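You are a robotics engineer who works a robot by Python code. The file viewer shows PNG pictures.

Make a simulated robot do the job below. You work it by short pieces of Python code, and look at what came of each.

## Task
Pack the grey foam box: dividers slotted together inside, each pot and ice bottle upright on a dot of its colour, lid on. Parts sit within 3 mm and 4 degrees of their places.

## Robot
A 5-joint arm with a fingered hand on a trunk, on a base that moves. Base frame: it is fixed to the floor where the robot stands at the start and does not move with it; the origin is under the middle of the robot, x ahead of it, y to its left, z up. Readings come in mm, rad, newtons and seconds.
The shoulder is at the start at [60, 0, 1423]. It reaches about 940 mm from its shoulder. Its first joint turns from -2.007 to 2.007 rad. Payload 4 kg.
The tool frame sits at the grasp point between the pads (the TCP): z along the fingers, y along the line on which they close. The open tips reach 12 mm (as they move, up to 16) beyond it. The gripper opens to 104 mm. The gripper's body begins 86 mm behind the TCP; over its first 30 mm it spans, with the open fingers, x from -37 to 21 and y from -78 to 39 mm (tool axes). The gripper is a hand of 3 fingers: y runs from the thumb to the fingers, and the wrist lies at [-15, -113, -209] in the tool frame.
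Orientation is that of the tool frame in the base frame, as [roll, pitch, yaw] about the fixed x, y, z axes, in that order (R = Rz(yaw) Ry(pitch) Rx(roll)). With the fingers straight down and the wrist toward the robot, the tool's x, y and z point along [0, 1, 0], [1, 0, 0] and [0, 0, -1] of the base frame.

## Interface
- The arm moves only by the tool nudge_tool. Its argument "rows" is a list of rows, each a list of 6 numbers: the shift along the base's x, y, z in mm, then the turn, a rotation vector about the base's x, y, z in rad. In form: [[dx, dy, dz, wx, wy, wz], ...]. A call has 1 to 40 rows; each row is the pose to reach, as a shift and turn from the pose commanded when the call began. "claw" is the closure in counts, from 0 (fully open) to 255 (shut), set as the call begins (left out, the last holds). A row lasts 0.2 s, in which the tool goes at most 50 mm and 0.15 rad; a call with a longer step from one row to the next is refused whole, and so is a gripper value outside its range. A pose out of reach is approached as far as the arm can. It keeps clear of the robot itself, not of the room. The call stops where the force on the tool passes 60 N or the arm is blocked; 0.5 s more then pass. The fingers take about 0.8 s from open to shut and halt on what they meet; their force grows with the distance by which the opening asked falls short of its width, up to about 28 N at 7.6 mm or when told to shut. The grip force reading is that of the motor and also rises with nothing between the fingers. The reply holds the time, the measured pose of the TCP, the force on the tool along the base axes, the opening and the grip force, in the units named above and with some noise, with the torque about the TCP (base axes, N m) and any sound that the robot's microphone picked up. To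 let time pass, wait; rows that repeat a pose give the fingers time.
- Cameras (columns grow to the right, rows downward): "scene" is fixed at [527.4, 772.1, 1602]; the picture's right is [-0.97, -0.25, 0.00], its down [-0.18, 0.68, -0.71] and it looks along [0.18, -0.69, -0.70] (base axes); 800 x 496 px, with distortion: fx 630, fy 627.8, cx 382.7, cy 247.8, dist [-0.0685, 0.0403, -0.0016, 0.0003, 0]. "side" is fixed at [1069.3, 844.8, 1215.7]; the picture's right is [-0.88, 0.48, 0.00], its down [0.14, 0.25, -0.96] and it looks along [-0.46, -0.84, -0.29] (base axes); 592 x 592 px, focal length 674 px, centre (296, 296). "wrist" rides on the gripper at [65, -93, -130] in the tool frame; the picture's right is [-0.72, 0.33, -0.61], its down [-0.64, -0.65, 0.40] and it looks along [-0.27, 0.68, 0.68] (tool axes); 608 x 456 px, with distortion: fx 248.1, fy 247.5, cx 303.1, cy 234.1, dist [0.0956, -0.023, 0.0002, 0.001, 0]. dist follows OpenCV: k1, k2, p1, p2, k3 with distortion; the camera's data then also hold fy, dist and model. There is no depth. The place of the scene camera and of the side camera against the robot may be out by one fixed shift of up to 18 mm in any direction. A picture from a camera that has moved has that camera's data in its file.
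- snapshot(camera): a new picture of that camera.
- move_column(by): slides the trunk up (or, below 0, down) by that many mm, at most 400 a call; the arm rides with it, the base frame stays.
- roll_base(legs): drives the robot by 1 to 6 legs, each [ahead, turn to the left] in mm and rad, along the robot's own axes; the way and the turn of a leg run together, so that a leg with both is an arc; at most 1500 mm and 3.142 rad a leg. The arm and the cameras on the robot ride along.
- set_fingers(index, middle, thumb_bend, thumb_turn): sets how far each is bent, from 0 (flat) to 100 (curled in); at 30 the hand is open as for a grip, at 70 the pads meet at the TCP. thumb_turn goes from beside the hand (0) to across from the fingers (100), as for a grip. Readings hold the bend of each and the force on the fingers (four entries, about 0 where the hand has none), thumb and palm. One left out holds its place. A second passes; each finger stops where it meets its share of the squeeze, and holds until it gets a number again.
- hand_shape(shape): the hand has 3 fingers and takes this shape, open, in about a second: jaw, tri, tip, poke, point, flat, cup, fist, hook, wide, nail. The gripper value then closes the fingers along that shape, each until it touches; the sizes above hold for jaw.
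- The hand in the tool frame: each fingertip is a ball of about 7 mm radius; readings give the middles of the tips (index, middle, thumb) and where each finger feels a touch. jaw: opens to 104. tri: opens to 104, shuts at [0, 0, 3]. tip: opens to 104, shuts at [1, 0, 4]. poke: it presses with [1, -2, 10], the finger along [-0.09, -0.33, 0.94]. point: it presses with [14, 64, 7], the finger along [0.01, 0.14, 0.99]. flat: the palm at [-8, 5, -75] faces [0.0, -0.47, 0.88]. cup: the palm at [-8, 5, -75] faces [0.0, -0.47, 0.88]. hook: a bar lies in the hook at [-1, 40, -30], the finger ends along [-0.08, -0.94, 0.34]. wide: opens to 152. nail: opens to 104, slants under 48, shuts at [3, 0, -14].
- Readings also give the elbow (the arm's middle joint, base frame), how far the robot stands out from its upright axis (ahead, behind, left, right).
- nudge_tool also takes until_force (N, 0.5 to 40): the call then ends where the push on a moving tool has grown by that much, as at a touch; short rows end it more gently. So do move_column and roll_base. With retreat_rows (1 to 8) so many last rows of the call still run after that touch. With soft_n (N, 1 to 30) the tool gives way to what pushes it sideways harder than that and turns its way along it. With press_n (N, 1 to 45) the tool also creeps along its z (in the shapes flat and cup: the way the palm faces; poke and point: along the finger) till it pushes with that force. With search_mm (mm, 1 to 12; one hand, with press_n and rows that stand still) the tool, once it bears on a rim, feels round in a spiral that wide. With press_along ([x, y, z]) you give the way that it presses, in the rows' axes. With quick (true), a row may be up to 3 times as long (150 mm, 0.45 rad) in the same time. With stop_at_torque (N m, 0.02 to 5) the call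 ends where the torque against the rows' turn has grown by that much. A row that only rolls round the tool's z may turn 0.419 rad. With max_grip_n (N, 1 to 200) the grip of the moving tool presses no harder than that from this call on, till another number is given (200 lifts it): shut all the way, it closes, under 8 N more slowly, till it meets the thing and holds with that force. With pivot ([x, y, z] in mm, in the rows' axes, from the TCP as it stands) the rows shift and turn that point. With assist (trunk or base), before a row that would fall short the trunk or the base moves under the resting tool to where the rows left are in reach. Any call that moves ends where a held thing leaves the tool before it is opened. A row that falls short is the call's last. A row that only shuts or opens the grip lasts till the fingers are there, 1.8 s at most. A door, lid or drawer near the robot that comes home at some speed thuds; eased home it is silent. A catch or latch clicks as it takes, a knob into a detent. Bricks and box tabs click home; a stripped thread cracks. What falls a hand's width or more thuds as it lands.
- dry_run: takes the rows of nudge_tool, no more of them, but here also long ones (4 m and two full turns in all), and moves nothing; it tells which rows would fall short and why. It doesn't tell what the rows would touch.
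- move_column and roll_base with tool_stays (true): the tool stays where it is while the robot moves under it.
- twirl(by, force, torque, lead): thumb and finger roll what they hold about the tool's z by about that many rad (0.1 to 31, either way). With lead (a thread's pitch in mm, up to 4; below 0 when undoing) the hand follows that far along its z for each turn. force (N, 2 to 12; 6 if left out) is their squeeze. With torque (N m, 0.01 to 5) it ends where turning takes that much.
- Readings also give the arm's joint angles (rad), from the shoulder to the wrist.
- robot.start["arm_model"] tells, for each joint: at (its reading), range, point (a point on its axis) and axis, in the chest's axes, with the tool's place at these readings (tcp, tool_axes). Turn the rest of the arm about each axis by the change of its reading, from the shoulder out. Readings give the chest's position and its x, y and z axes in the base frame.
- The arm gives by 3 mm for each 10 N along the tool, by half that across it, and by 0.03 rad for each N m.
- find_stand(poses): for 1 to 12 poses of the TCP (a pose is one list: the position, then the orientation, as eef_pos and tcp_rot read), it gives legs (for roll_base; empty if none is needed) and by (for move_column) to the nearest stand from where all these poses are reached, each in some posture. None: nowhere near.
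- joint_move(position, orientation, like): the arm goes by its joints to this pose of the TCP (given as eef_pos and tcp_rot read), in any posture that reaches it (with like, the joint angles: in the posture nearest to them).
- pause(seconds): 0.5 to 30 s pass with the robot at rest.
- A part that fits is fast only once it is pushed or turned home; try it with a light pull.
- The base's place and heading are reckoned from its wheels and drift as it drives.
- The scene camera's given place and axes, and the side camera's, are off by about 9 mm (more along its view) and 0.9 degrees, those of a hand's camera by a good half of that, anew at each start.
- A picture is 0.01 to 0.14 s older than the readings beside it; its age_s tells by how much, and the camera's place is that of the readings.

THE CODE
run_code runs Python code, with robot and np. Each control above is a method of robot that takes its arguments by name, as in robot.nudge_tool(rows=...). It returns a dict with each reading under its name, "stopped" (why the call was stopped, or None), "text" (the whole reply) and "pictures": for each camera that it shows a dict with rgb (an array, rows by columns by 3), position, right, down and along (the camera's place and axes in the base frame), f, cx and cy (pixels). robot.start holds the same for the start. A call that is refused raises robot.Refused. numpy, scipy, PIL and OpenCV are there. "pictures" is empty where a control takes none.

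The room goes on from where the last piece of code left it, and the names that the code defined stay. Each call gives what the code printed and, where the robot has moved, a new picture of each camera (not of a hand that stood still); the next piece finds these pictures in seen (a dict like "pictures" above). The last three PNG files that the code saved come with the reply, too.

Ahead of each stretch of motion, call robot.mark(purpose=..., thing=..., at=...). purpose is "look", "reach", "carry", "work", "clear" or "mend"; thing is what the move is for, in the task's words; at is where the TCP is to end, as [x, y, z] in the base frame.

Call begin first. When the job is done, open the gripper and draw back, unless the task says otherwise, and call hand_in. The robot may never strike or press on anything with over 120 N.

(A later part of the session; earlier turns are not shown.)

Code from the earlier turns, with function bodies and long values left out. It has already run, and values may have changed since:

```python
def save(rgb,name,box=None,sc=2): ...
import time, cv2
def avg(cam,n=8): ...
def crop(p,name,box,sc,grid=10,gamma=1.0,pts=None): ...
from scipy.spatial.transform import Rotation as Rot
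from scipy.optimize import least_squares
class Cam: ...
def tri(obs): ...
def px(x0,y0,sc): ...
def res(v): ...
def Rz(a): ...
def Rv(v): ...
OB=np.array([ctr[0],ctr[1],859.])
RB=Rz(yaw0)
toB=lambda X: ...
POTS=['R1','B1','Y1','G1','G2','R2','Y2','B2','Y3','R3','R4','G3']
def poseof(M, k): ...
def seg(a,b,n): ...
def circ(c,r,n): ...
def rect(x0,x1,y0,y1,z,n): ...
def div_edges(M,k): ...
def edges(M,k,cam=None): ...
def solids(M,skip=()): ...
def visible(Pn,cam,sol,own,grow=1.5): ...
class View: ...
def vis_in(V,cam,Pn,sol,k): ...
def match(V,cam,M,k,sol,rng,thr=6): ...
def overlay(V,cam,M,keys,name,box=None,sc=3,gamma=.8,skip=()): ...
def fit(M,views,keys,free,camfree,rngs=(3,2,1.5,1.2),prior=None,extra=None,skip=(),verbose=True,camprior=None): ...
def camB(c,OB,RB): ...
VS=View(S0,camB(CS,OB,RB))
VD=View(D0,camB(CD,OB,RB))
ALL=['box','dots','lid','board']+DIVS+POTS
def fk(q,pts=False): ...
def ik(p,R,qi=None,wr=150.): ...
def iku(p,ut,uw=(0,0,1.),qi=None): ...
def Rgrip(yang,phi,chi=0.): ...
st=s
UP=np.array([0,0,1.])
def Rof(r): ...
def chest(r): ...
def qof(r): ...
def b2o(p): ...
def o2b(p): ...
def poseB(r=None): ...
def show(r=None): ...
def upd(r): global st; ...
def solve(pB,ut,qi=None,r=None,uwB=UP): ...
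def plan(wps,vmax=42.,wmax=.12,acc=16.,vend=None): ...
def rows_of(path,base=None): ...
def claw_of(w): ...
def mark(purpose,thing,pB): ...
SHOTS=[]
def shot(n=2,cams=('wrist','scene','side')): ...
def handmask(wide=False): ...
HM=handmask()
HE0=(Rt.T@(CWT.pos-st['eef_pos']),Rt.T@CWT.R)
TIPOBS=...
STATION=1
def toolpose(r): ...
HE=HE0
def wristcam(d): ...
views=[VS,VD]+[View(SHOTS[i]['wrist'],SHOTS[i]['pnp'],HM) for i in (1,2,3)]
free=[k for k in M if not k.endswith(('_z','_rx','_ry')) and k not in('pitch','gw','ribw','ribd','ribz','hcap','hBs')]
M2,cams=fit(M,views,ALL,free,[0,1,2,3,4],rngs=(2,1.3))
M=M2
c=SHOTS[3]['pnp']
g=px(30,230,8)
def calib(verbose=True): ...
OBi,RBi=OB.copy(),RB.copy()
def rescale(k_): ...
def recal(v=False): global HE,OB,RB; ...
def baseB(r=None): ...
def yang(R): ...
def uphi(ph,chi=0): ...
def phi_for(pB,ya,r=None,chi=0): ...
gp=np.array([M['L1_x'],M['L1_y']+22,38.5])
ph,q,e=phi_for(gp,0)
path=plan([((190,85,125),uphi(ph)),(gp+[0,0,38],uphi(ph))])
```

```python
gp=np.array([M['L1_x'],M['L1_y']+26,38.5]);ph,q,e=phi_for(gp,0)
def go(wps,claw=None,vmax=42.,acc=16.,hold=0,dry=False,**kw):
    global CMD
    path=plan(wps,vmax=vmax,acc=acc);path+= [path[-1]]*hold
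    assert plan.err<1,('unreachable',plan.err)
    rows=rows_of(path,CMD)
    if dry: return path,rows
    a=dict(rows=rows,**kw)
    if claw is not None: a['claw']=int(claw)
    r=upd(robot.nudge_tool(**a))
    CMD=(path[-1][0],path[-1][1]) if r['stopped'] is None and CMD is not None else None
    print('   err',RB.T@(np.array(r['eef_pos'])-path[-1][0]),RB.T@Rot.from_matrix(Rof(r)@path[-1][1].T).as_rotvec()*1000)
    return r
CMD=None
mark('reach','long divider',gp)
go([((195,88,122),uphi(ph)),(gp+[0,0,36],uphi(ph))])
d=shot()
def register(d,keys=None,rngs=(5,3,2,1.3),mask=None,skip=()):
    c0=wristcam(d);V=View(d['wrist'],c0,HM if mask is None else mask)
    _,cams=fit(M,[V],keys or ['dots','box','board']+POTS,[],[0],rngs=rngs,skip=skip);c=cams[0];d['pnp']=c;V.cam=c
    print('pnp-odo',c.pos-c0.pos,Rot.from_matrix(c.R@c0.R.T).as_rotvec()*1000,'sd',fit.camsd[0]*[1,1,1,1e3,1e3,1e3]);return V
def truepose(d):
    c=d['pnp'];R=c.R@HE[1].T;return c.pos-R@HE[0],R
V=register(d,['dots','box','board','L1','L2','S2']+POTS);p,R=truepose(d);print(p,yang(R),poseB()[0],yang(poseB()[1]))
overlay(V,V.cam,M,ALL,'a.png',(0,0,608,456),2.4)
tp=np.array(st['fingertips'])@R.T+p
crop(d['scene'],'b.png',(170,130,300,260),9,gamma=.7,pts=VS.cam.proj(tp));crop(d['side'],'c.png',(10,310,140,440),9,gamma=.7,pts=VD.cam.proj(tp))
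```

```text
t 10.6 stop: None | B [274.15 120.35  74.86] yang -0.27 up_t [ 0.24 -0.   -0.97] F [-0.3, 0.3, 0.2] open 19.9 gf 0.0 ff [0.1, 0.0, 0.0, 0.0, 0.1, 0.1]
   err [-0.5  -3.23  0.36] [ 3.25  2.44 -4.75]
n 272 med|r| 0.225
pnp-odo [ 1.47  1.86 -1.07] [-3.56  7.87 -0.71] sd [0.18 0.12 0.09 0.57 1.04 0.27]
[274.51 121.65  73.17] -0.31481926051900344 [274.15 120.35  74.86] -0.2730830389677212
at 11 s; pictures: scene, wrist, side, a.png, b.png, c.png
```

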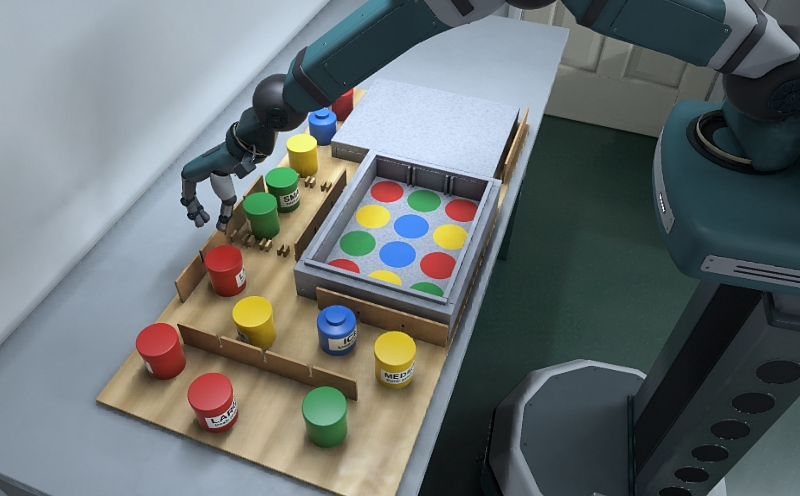

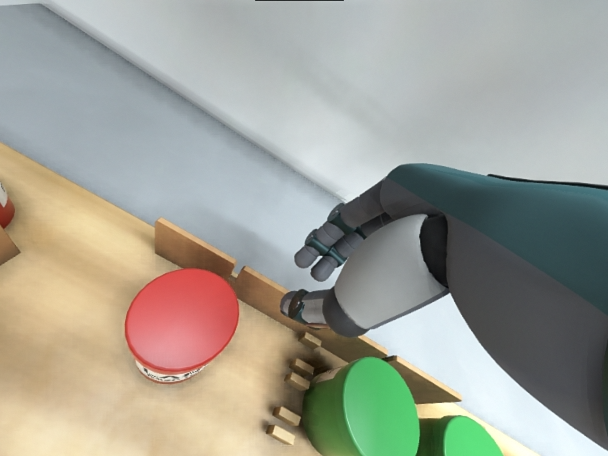

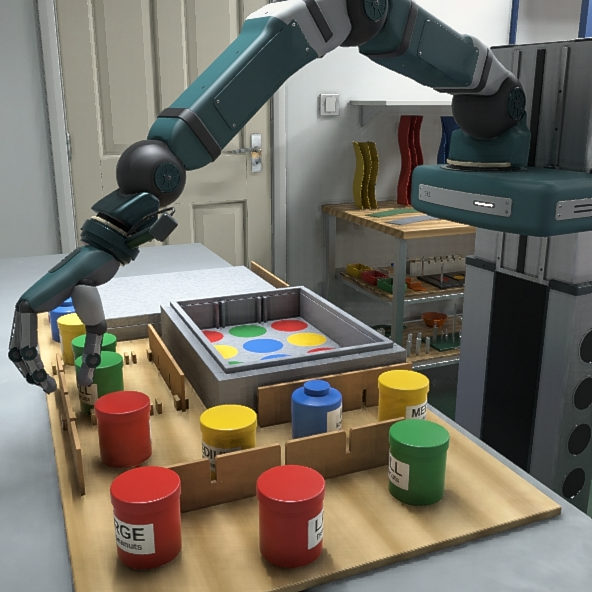

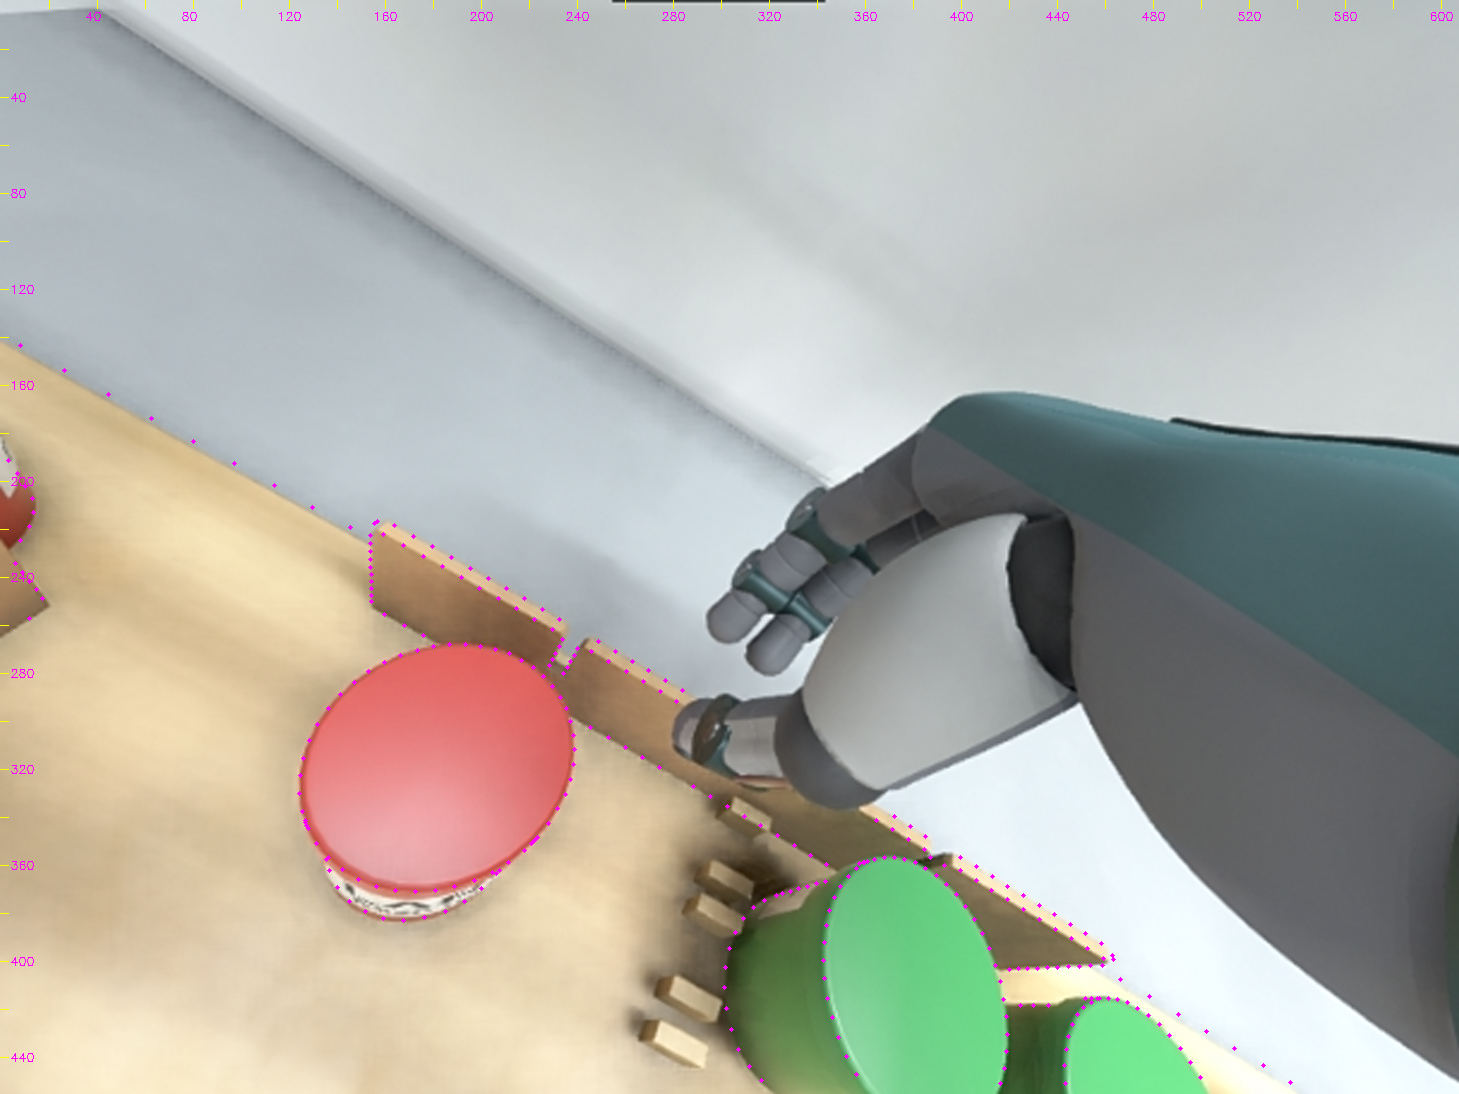

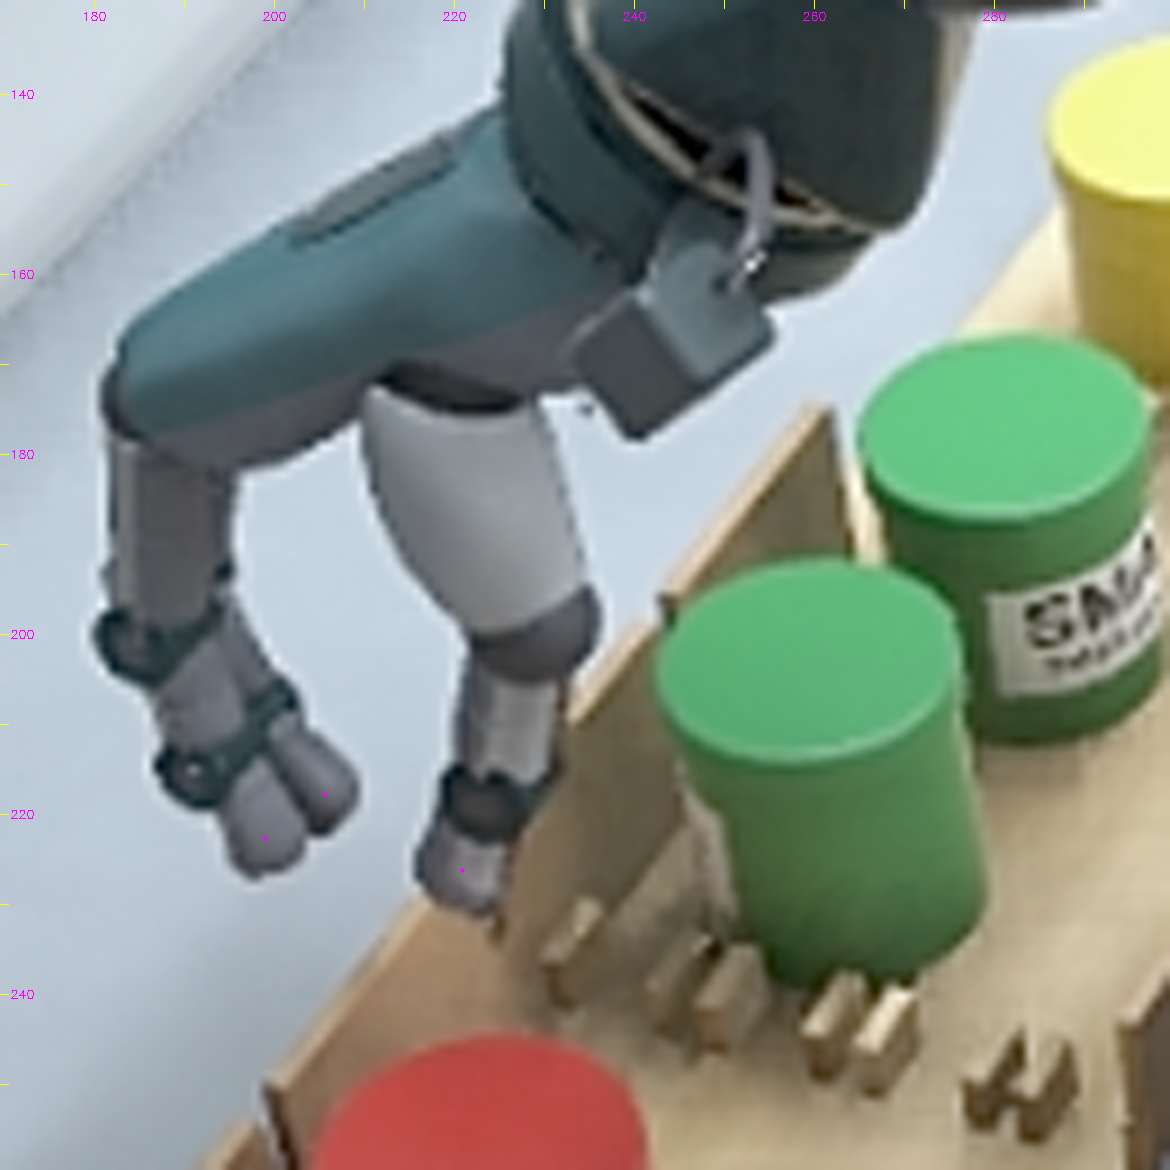

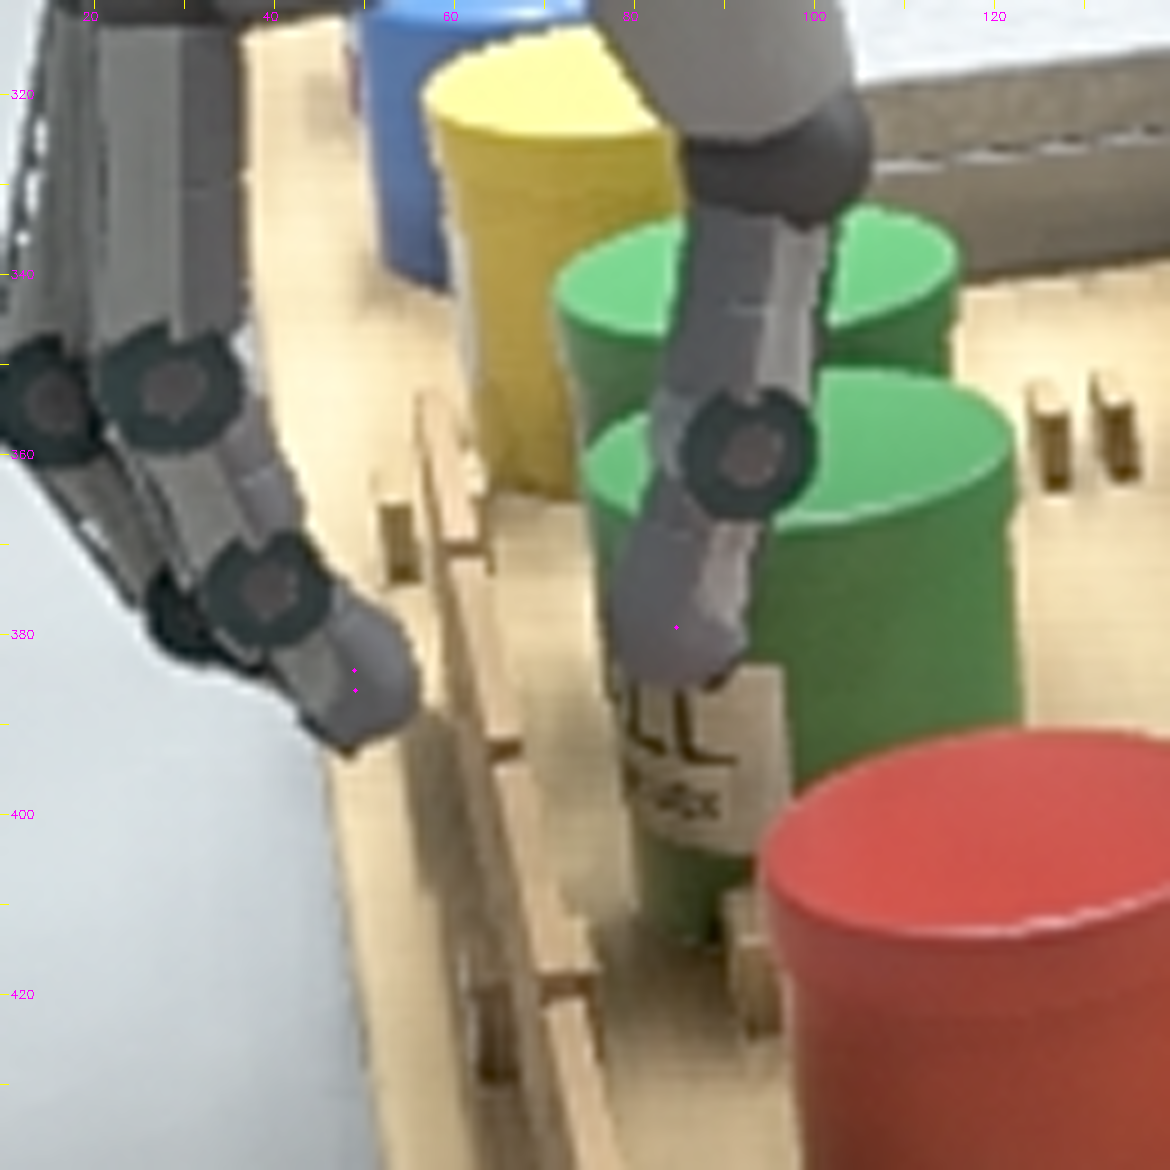

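```python
p0_,R0_=poseB();ut=R0_.T@UP
go([(p0_+[0.2,0,-34.5],ut)],vmax=20,acc=12)
def grip(claw=255,n=1,**kw): return upd(robot.nudge_tool(rows=[[0,0,0,0,0,0]]*n,claw=int(claw),**kw))
r=grip(255,2);print(r['text'])
d=shot()
```

```text
t 11.8 stop: None | B [274.12 121.85  39.26] yang -0.30 up_t [ 0.24 -0.   -0.97] F [0.3, 0.5, -0.2] open 19.9 gf 0.0 ff [0.0, 0.1, 0.1, 0.0, 0.0, 0.0]
   err [-0.23  1.5  -1.1 ] [-0.01 -1.94  3.77]
t 14.1 stop: None | B [274.64 120.8   39.16] yang -0.27 up_t [ 0.24 -0.   -0.97] F [-0.3, -1.5, -1.0] open 0.0 gf 28.2 ff [18.7, 7.8, 0.0, 0.0, 26.9, 0.0]
time: 14.1
eef_pos: [957.6, 164.5, 898.4]
tcp_rot: [-3.138, -0.239, 1.453]
force: [-0.3, -1.5, -1.0]
mean force: [-0.04, -0.13, 0.05]
torque: [-0.02, 0.0, -0.04]
opening: 0.0
gripper_force: 28.2
shape: jaw
bend: [70.0, 70.0, 69.0, 100.0]
finger forces: [18.7, 7.8, 0.0, 0.0, 26.9, 0.0]
fingertips: [[7.0, 3.9, 4.3], [-9.8, 6.2, 2.9], [0.0, -7.0, 1.7]]
touch: [[6.7, 1.0, 3.9], [-10.2, 1.1, 4.2], [0.0, -3.0, 2.4]]
joint angles: [-0.185, 1.171, 0.0, 1.124, 0.0, 0.166, 0.384]
elbow: [553.2, 61.3, 1306.1]
joints allow a turn about the tool's z of: [0.0, 0.0]
trunk travel left (down, up): [-721.0, 269.0]
robot x, y, heading: [174.8, -2.2, -0.002]
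stands out: [833.0, 286.0, 326.0, 326.0]
chest position: [171.5, 0.9, 1207.2]
chest axes: [[1.0, 0.0024, -0.0002], [-0.0024, 1.0, 0.0], [0.0002, 0.0, 1.0]]
at 14 s; pictures: scene, wrist, side
```

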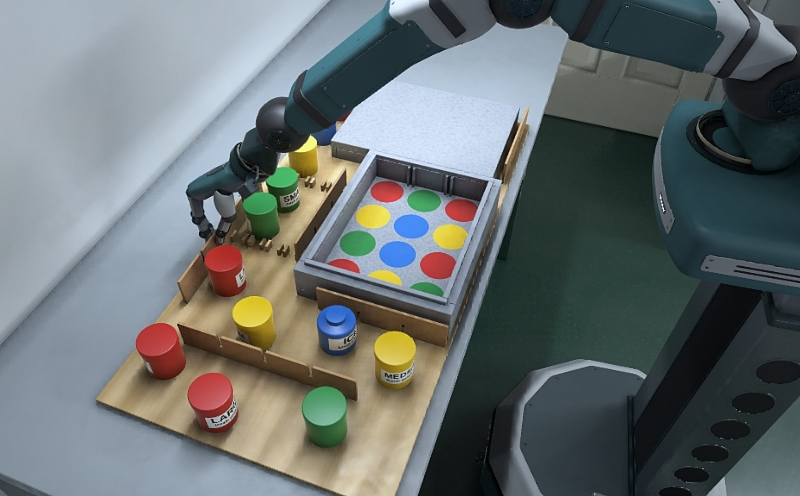

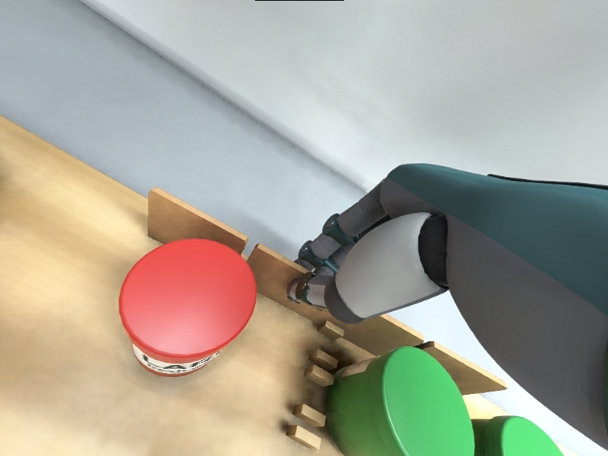

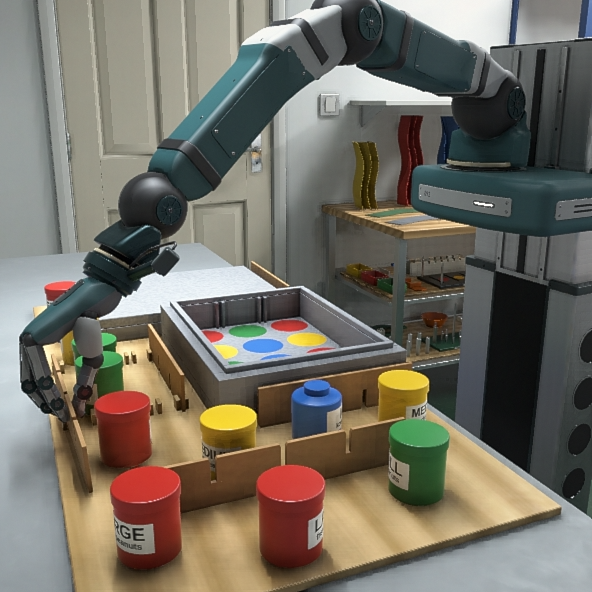

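```python
def handsolids(d,pose=None):
    p,R=pose or truepose(d);t=np.array(d['st']['fingertips']);i,m,h=t
    def ch(a,b,r,n=5): return [(a+(np.array(b)-a)*k/(n-1),r) for k in range(n)]
    w=(i[1]-17)/41;w2=(m[1]-17)/42;w3=(-18.5-h[1])/40
    lerp=lambda a,b,w:np.array(a,float)*(1-w)+np.array(b,float)*w
    iD=i+lerp((3,9,-13),(0,-7.5,-15),w);iP=lerp((12,33,-34),(8.6,41.6,-36.7),w);iM=np.array([12.,28,-78])
    mD=m+lerp((-1,14,-10),(0,3.6,-15.6),w2);mP=lerp((-10,45,-31),(-10.7,59.7,-41),w2);mM=np.array([-9.,31,-79])
    hI=h+lerp((3,-8.3,-19.7),(3,8.4,-18.7),w3);hM=lerp((5,-35.5,-49),(5,-39.4,-49),w3);hC=np.array([17.,-27,-96])
    S=ch(i,iD,7.3,4)+ch(iD,iP,8.3)+ch(iP,iM,9.5,7)+ch(m,mD,7.3,4)+ch(mD,mP,8.5)+ch(mP,mM,9.5,7)+ch(h,hI,8.3)+ch(hI,hM,9.5,6)+[(hM,12)]+ch(hM+(hC-hM)*.3,hM+(hC-hM)*.7,15,3)
    for x in(-16,8): S+=ch(np.array([x,25.,-83]),(x,-50,-122),16,7)
    S+=[(np.array([-15.,-62,-142]),38),(np.array([-15.,-85,-172]),42),(np.array([-15.,-113,-209]),48)]
    S+=[(np.array([67.,-98,-135]),17)]+ch(np.array([15.,-72,-138]),(62,-96,-135),8)
    return np.array([R@c+p for c,r in S]),np.array([r for c,r in S])
def armmask(d,cam,shape,pose=None,grow=3):
    C,Rr=handsolids(d,pose);c,Rc=chest(d['st']);_,_,J=fk(qof(d['st']),True);J=o2b(c+J@Rc.T)
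    ex=[(J[a]+(J[b]-J[a])*k/9,52) for a,b in((1,2),(2,3)) for k in range(10)]+[(J[1]-[0,0,z],75) for z in(0,60)]
    h=RB.T@Rc;ex+=[(o2b(c)+h@np.array([x,y,z]),55) for x in range(-200,121,80) for y in(-80,0,80) for z in(-130,)]+[(o2b(c)+h@np.array([x,y,z]),65) for x in(-170,-80) for y in(-50,50) for z in range(-700,101,60)]
    C=np.vstack([C,[e[0] for e in ex]]);Rr=np.r_[Rr,[e[1] for e in ex]];m=np.zeros(shape,np.uint8)
    for X,r in zip(C,Rr):
        z=(X-cam.pos)@cam.R
        if z[2]>r and np.hypot(z[0],z[1])<1.2*z[2]: cv2.circle(m,tuple(int(v) for v in cam.proj(X).round()),int(cam.fx*r/z[2]*1.08+grow),1,-1)
    return m>0
def fixedviews(d,pose=None):
    return [View(d['scene'],VS.cam,armmask(d,VS.cam,(496,800),pose)),View(d['side'],VD.cam,armmask(d,VD.cam,(592,592),pose))]
P6=lambda k:[k+s_ for s_ in('_x','_y','_z','_a','_rx','_ry')]
def fitpart(k,views,rngs=(5,3,2,1.3),free=None,prior=None):
    global M
    free=free or P6(k);M,_=fit(M,views,[k],free,[],rngs=rngs,prior=prior)
    print(k,{f.split('_')[-1]:(round(float(M[f]*(57.3 if f.endswith(('_a','_rx','_ry')) else 1)),2),round(float(fit.sd[f]*(57.3 if f.endswith(('_a','_rx','_ry')) else 1)),2)) for f in free})
def setpose(k,o,R):
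    a,rx,ry=Rot.from_matrix(R).as_euler('ZXY');M[k+'_x'],M[k+'_y'],M[k+'_z']=o;M[k+'_a'],M[k+'_rx'],M[k+'_ry']=a,rx,ry
def inhand(k,pose):
    o,R=poseof(M,k);return pose[1].T@(o-pose[0]),pose[1].T@R
V=register(d,['board','L2','S2']+POTS);F=fixedviews(d)
fitpart('L1',[V]+F,rngs=(7,5,3,2,1.3));IH=inhand('L1',truepose(d));print(truepose(d)[0],IH)
overlay(V,V.cam,M,['L1'],'a.png',(120,160,530,420),3.4);overlay(F[1],F[1].cam,M,['L1'],'b.png',(10,320,140,510),7)
```

```text
n 150 med|r| 0.246
pnp-odo [ 0.06  2.26 -1.01] [-4.06 -1.33 -3.39] sd [0.15 0.13 0.11 0.76 1.16 0.39]
n 184 med|r| 0.45
L1 {'x': (274.28, 0.17), 'y': (97.19, 0.12), 'z': (-1.54, 0.13), 'a': (90.62, 0.04), 'rx': (0.98, 0.24), 'ry': (0.59, 0.07)}
[274.77 122.17  38.42] (array([-33.6 ,  -0.24,  33.05]), array([[ 0.97, -0.01,  0.24],
       [-0.02, -1.  ,  0.02],
       [ 0.24, -0.02, -0.97]]))
at 14 s; pictures: a.png, b.png
```

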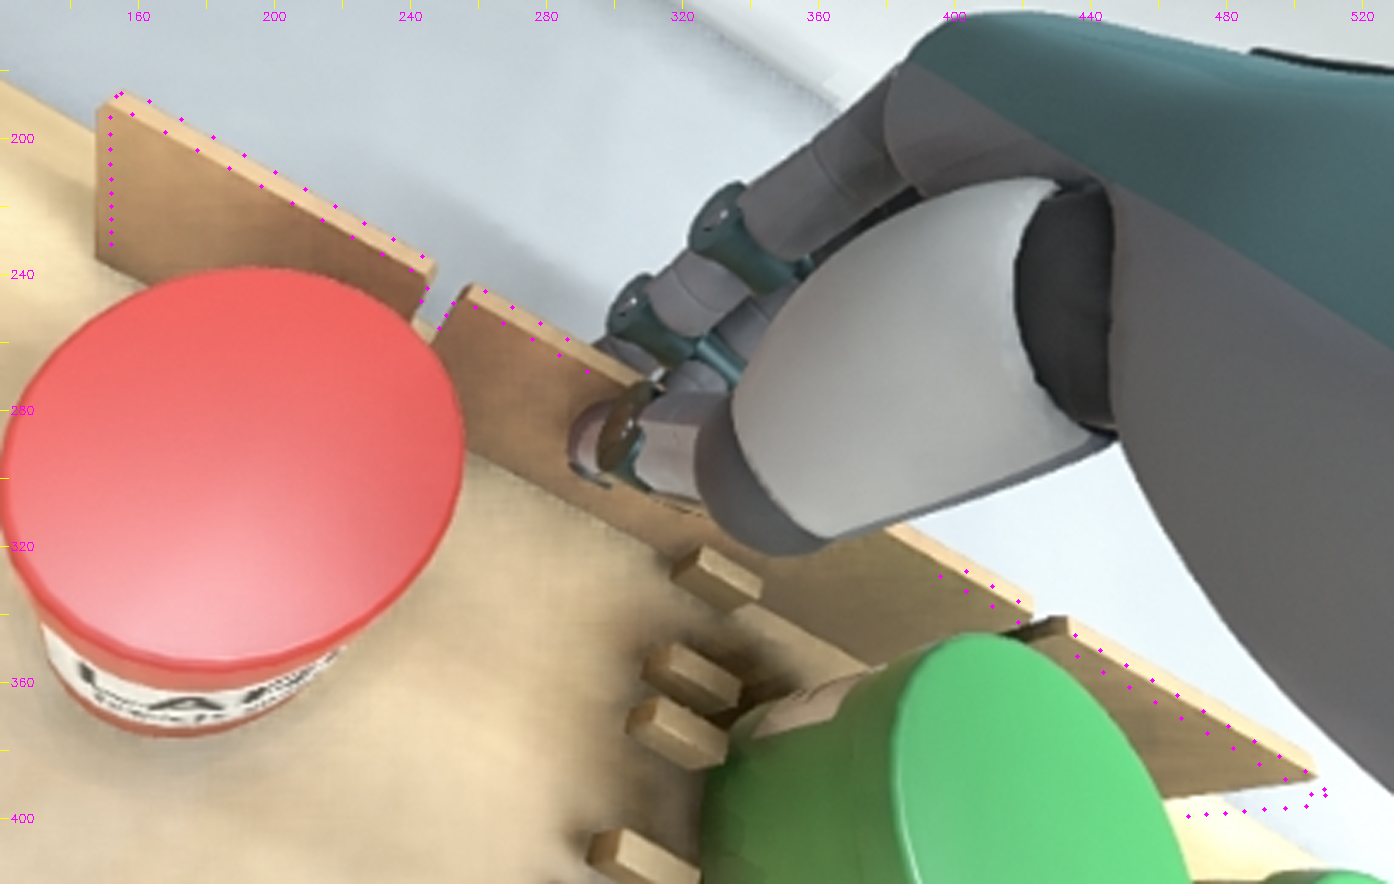

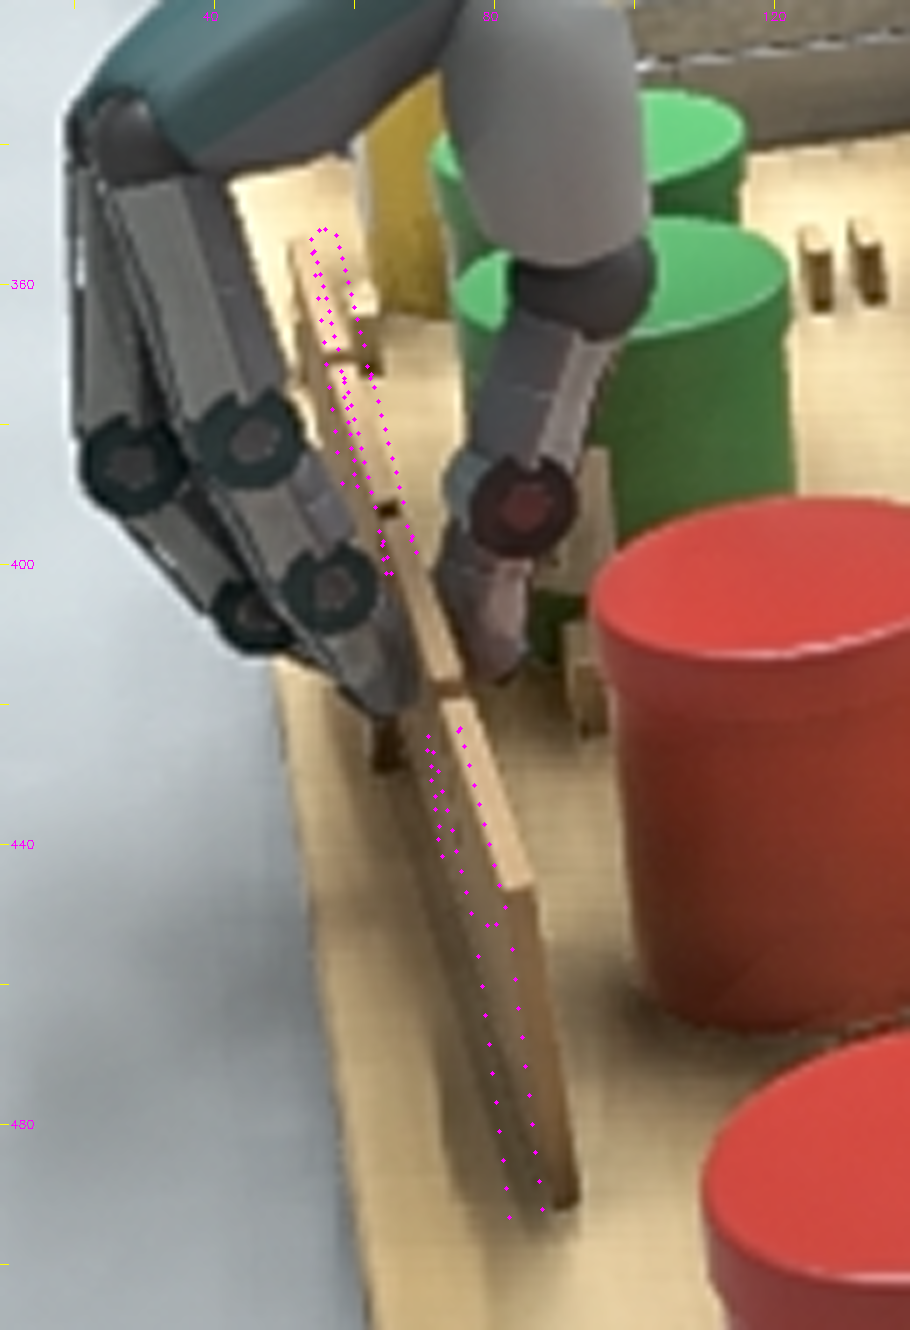

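```python
def score(Mx,k,views,skip=()):
    sol=solids(Mx,skip);tot=0;n=0
    for V in views:
        Pn=edges(Mx,k,V.cam)[0];ok,uv=vis_in(V,V.cam,Pn,sol,k);ii,q,nn=match(V,V.cam,Mx,k,sol,1.5)
        e=((uv[ii]-q)*nn).sum(1);tot+=np.exp(-(e/.6)**2/2).sum();n+=ok.sum()
    return tot-.45*n,tot,n
def multifit(k,views,N=30,sig=(1.5,1.5,1.5,1.5,3,1.5),pivot=None,free=None,rngs=(4,2.5,1.5,1.2),seed=0):
    global M
    rs=np.random.RandomState(seed);o,R=poseof(M,k);M0=dict(M);best=[];free=free or P6(k)
    pivot=o+R[:,2]*35 if pivot is None else pivot
    for i in range(N):
        z=rs.randn(6)*sig*(i>0);dR=Rz(np.radians(z[3]))@Rv(R[:,0]*np.radians(z[4]))@Rv(R[:,1]*np.radians(z[5]))
        M=dict(M0);setpose(k,pivot+z[:3]+dR@(o-pivot),dR@R)
        for f in P6(k):
            if f not in free: M[f]=M0[f]
        try: m,_=fit(M,views,[k],free,[],rngs=rngs,verbose=False)
        except Exception as ex: continue
        best.append((score(m,k,views),m))
    best.sort(key=lambda b:-b[0][0]);M=best[0][1]
    for sc,m in best[:4]: print(np.array(sc),np.array([m[f] for f in P6(k)])*[1,1,1,57.3,57.3,57.3])
    fitpart(k,views,rngs=(1.2,1.),free=free)
t=time.time();M['L1_a']=np.radians(92);M['L1_z']=1;multifit('L1',[V]+F);print(time.time()-t)
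IH=inhand('L1',truepose(d));print(IH)
overlay(V,V.cam,M,['L1'],'a.png',(120,160,530,420),3.4);overlay(F[1],F[1].cam,M,['L1'],'b.png',(10,320,140,510),7)
```

```text
[108.4  244.75 303.  ] [273.13  97.55   0.81  92.44   2.76  -0.31]
[108.39 244.74 303.  ] [273.13  97.55   0.82  92.43   2.75  -0.31]
[108.37 244.72 303.  ] [273.13  97.56   0.82  92.43   2.75  -0.31]
[108.36 244.71 303.  ] [273.13  97.56   0.82  92.43   2.75  -0.31]
n 278 med|r| 0.185
L1 {'x': (273.1, 0.07), 'y': (97.61, 0.08), 'z': (0.83, 0.07), 'a': (92.43, 0.02), 'rx': (2.78, 0.1), 'ry': (-0.31, 0.04)}
9.960626602172852
(array([-32.64,  -1.43,  30.84]), array([[ 0.97, -0.04,  0.23],
       [-0.05, -1.  ,  0.05],
       [ 0.23, -0.06, -0.97]]))
at 14 s; pictures: a.png, b.png
```

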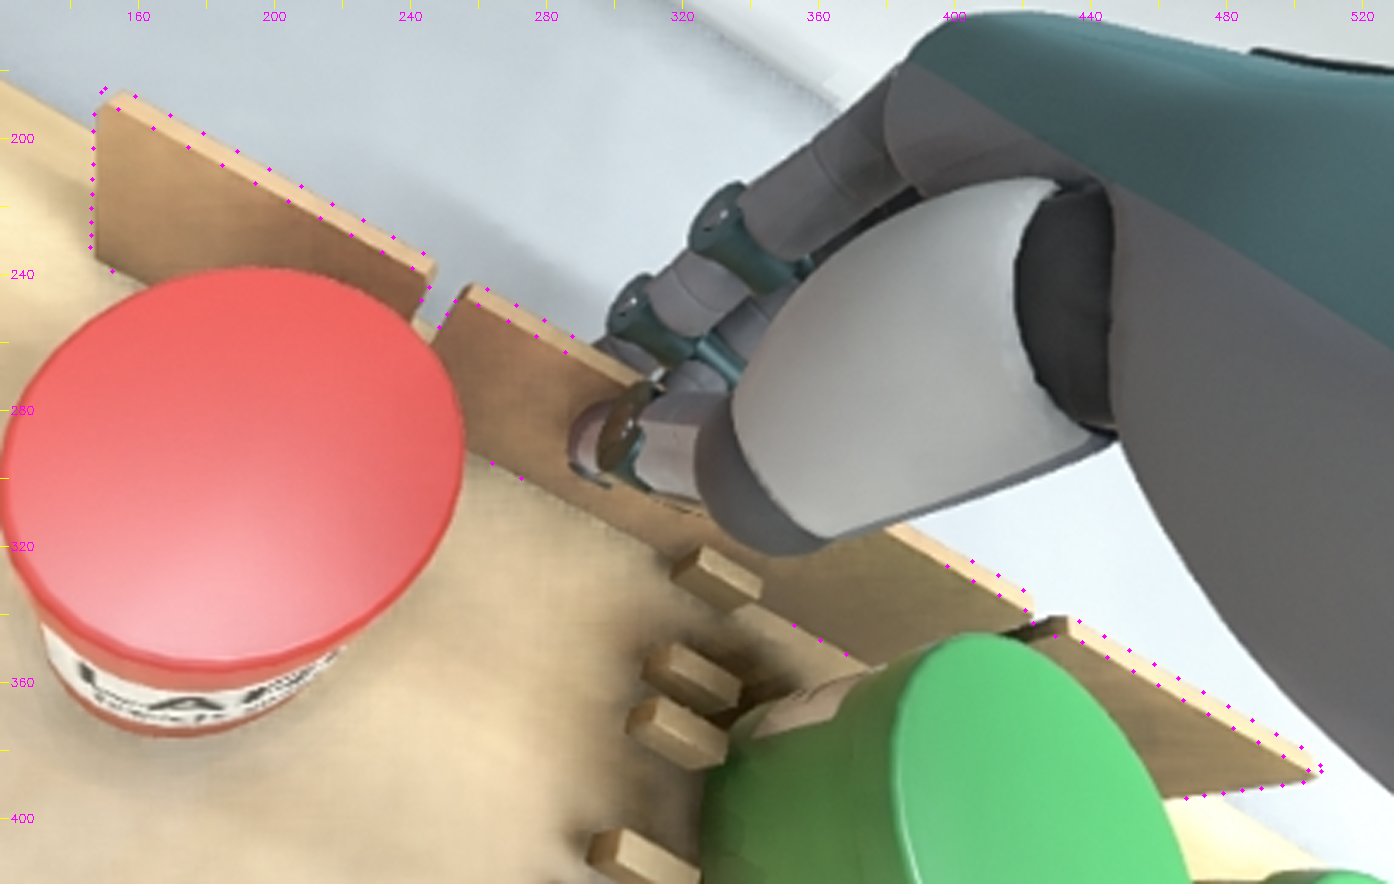

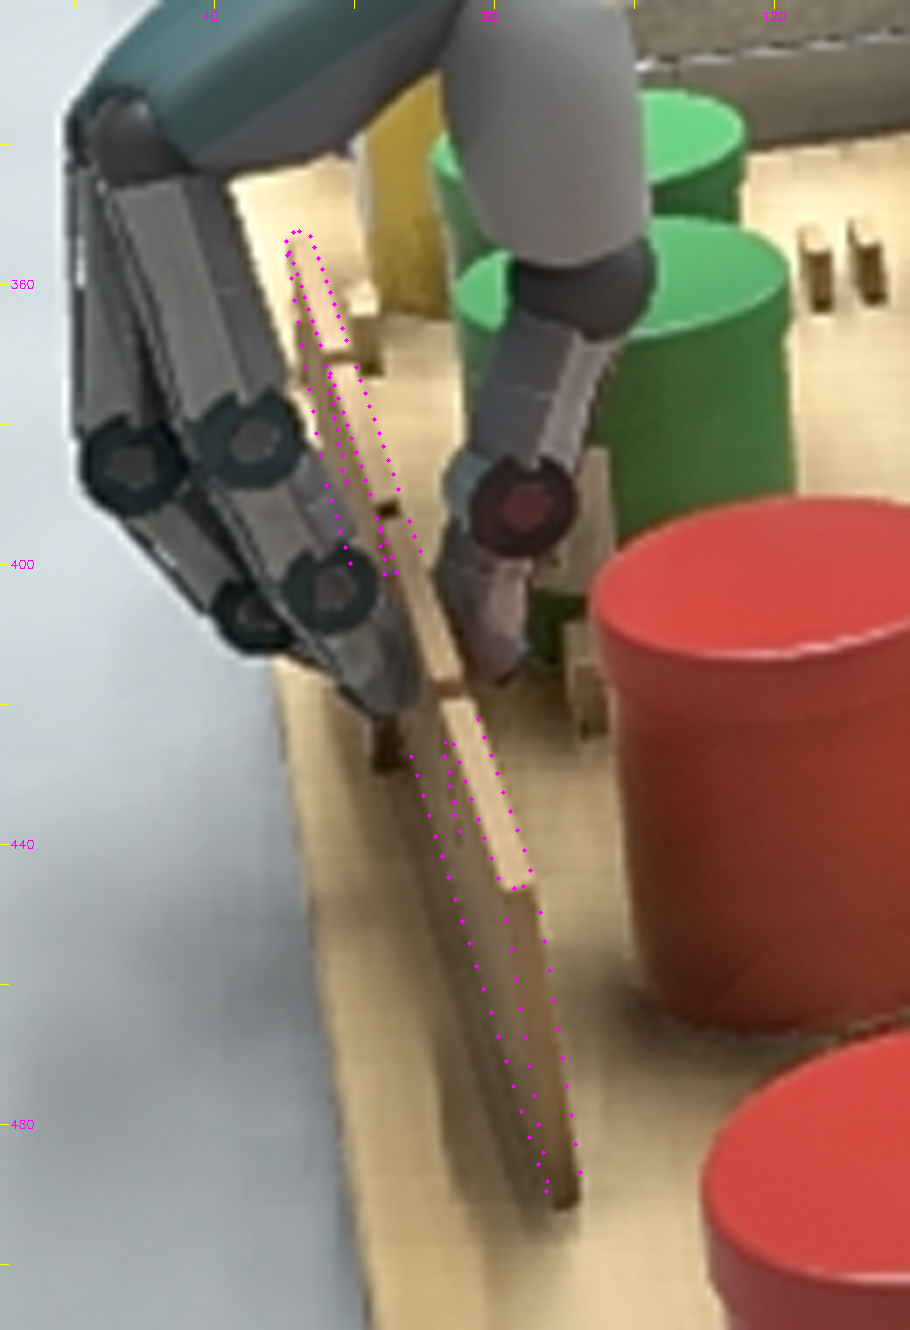

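```python
p0_,R0_=poseB();ut=R0_.T@UP
mark('carry','long divider',(34,25,116))
go([(p0_+[0,0,30],ut),(p0_+[-12,-3,75],ut),((170,75,132),ut),((34,25,116),ut)],vmax=36,acc=12)
print(st['fingertips'],st.get('touch'))
d=shot()
def held(k,d,keys=('dots','box'),N=16,**kw):
    p,R=poseB(d['st']);setpose(k,p+R@IH[0],R@IH[1])
    V=register(d,list(keys));p,R=truepose(d);setpose(k,p+R@IH[0],R@IH[1]);F=fixedviews(d)
    multifit(k,[V]+F,N=N,pivot=p,**kw);return V,F
V,F=held('L1',d,['dots','box']+POTS,N=24,sig=(1,1,1,2.5,3,1.5));IH=inhand('L1',truepose(d));print(truepose(d)[0],yang(truepose(d)[1]),IH)
overlay(V,V.cam,M,['L1','dots','box'],'a.png',(0,100,608,456),2.4);overlay(F[0],F[0].cam,M,['L1'],'b.png',(300,120,500,310),6)
```

```text
t 17.0 stop: None | B [ 33.98  25.88 115.72] yang -2.69 up_t [ 0.24 -0.   -0.97] F [-0.3, 0.0, -0.2] open 0.0 gf 28.2 ff [17.9, 9.8, 0.1, 0.0, 27.7, 0.1]
   err [-0.02  0.88 -0.28] [-1.   -0.93  4.83]
[[7.3, 4.5, 4.6], [-10.5, 7.0, 4.2], [-0.6, -6.7, 1.9]] [[6.4, 0.9, 3.2], [-11.6, 2.9, 2.2], [0.3, -2.6, 3.3]]
n 787 med|r| 0.181
pnp-odo [-0.13  0.89  0.12] [-0.2  -0.94  0.88] sd [0.12 0.1  0.08 0.34 0.52 0.14]
[-11.12 119.83 291.  ] [29.57  4.79 77.6  92.99  5.46 -4.36]
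[-12.06 119.34 292.  ] [28.54  4.01 79.73 92.44  5.8  -3.5 ]
[-26.85 105.   293.  ] [29.03  3.19 78.79 91.95  5.03 -2.62]
[-27.01 103.49 290.  ] [28.99  2.88 78.81 91.94  5.95 -2.58]
n 148 med|r| 0.22
L1 {'x': (29.28, 0.09), 'y': (4.62, 0.11), 'z': (78.11, 0.15), 'a': (92.89, 0.06), 'rx': (5.51, 0.13), 'ry': (-4.3, 0.11)}
[ 34.01  26.83 115.94] -2.642631212354013 (array([-30.69,  -3.68,  31.49]), array([[ 0.98, -0.07,  0.17],
       [-0.09, -0.99,  0.1 ],
       [ 0.16, -0.12, -0.98]]))
at 17 s; pictures: scene, wrist, side, a.png, b.png
```

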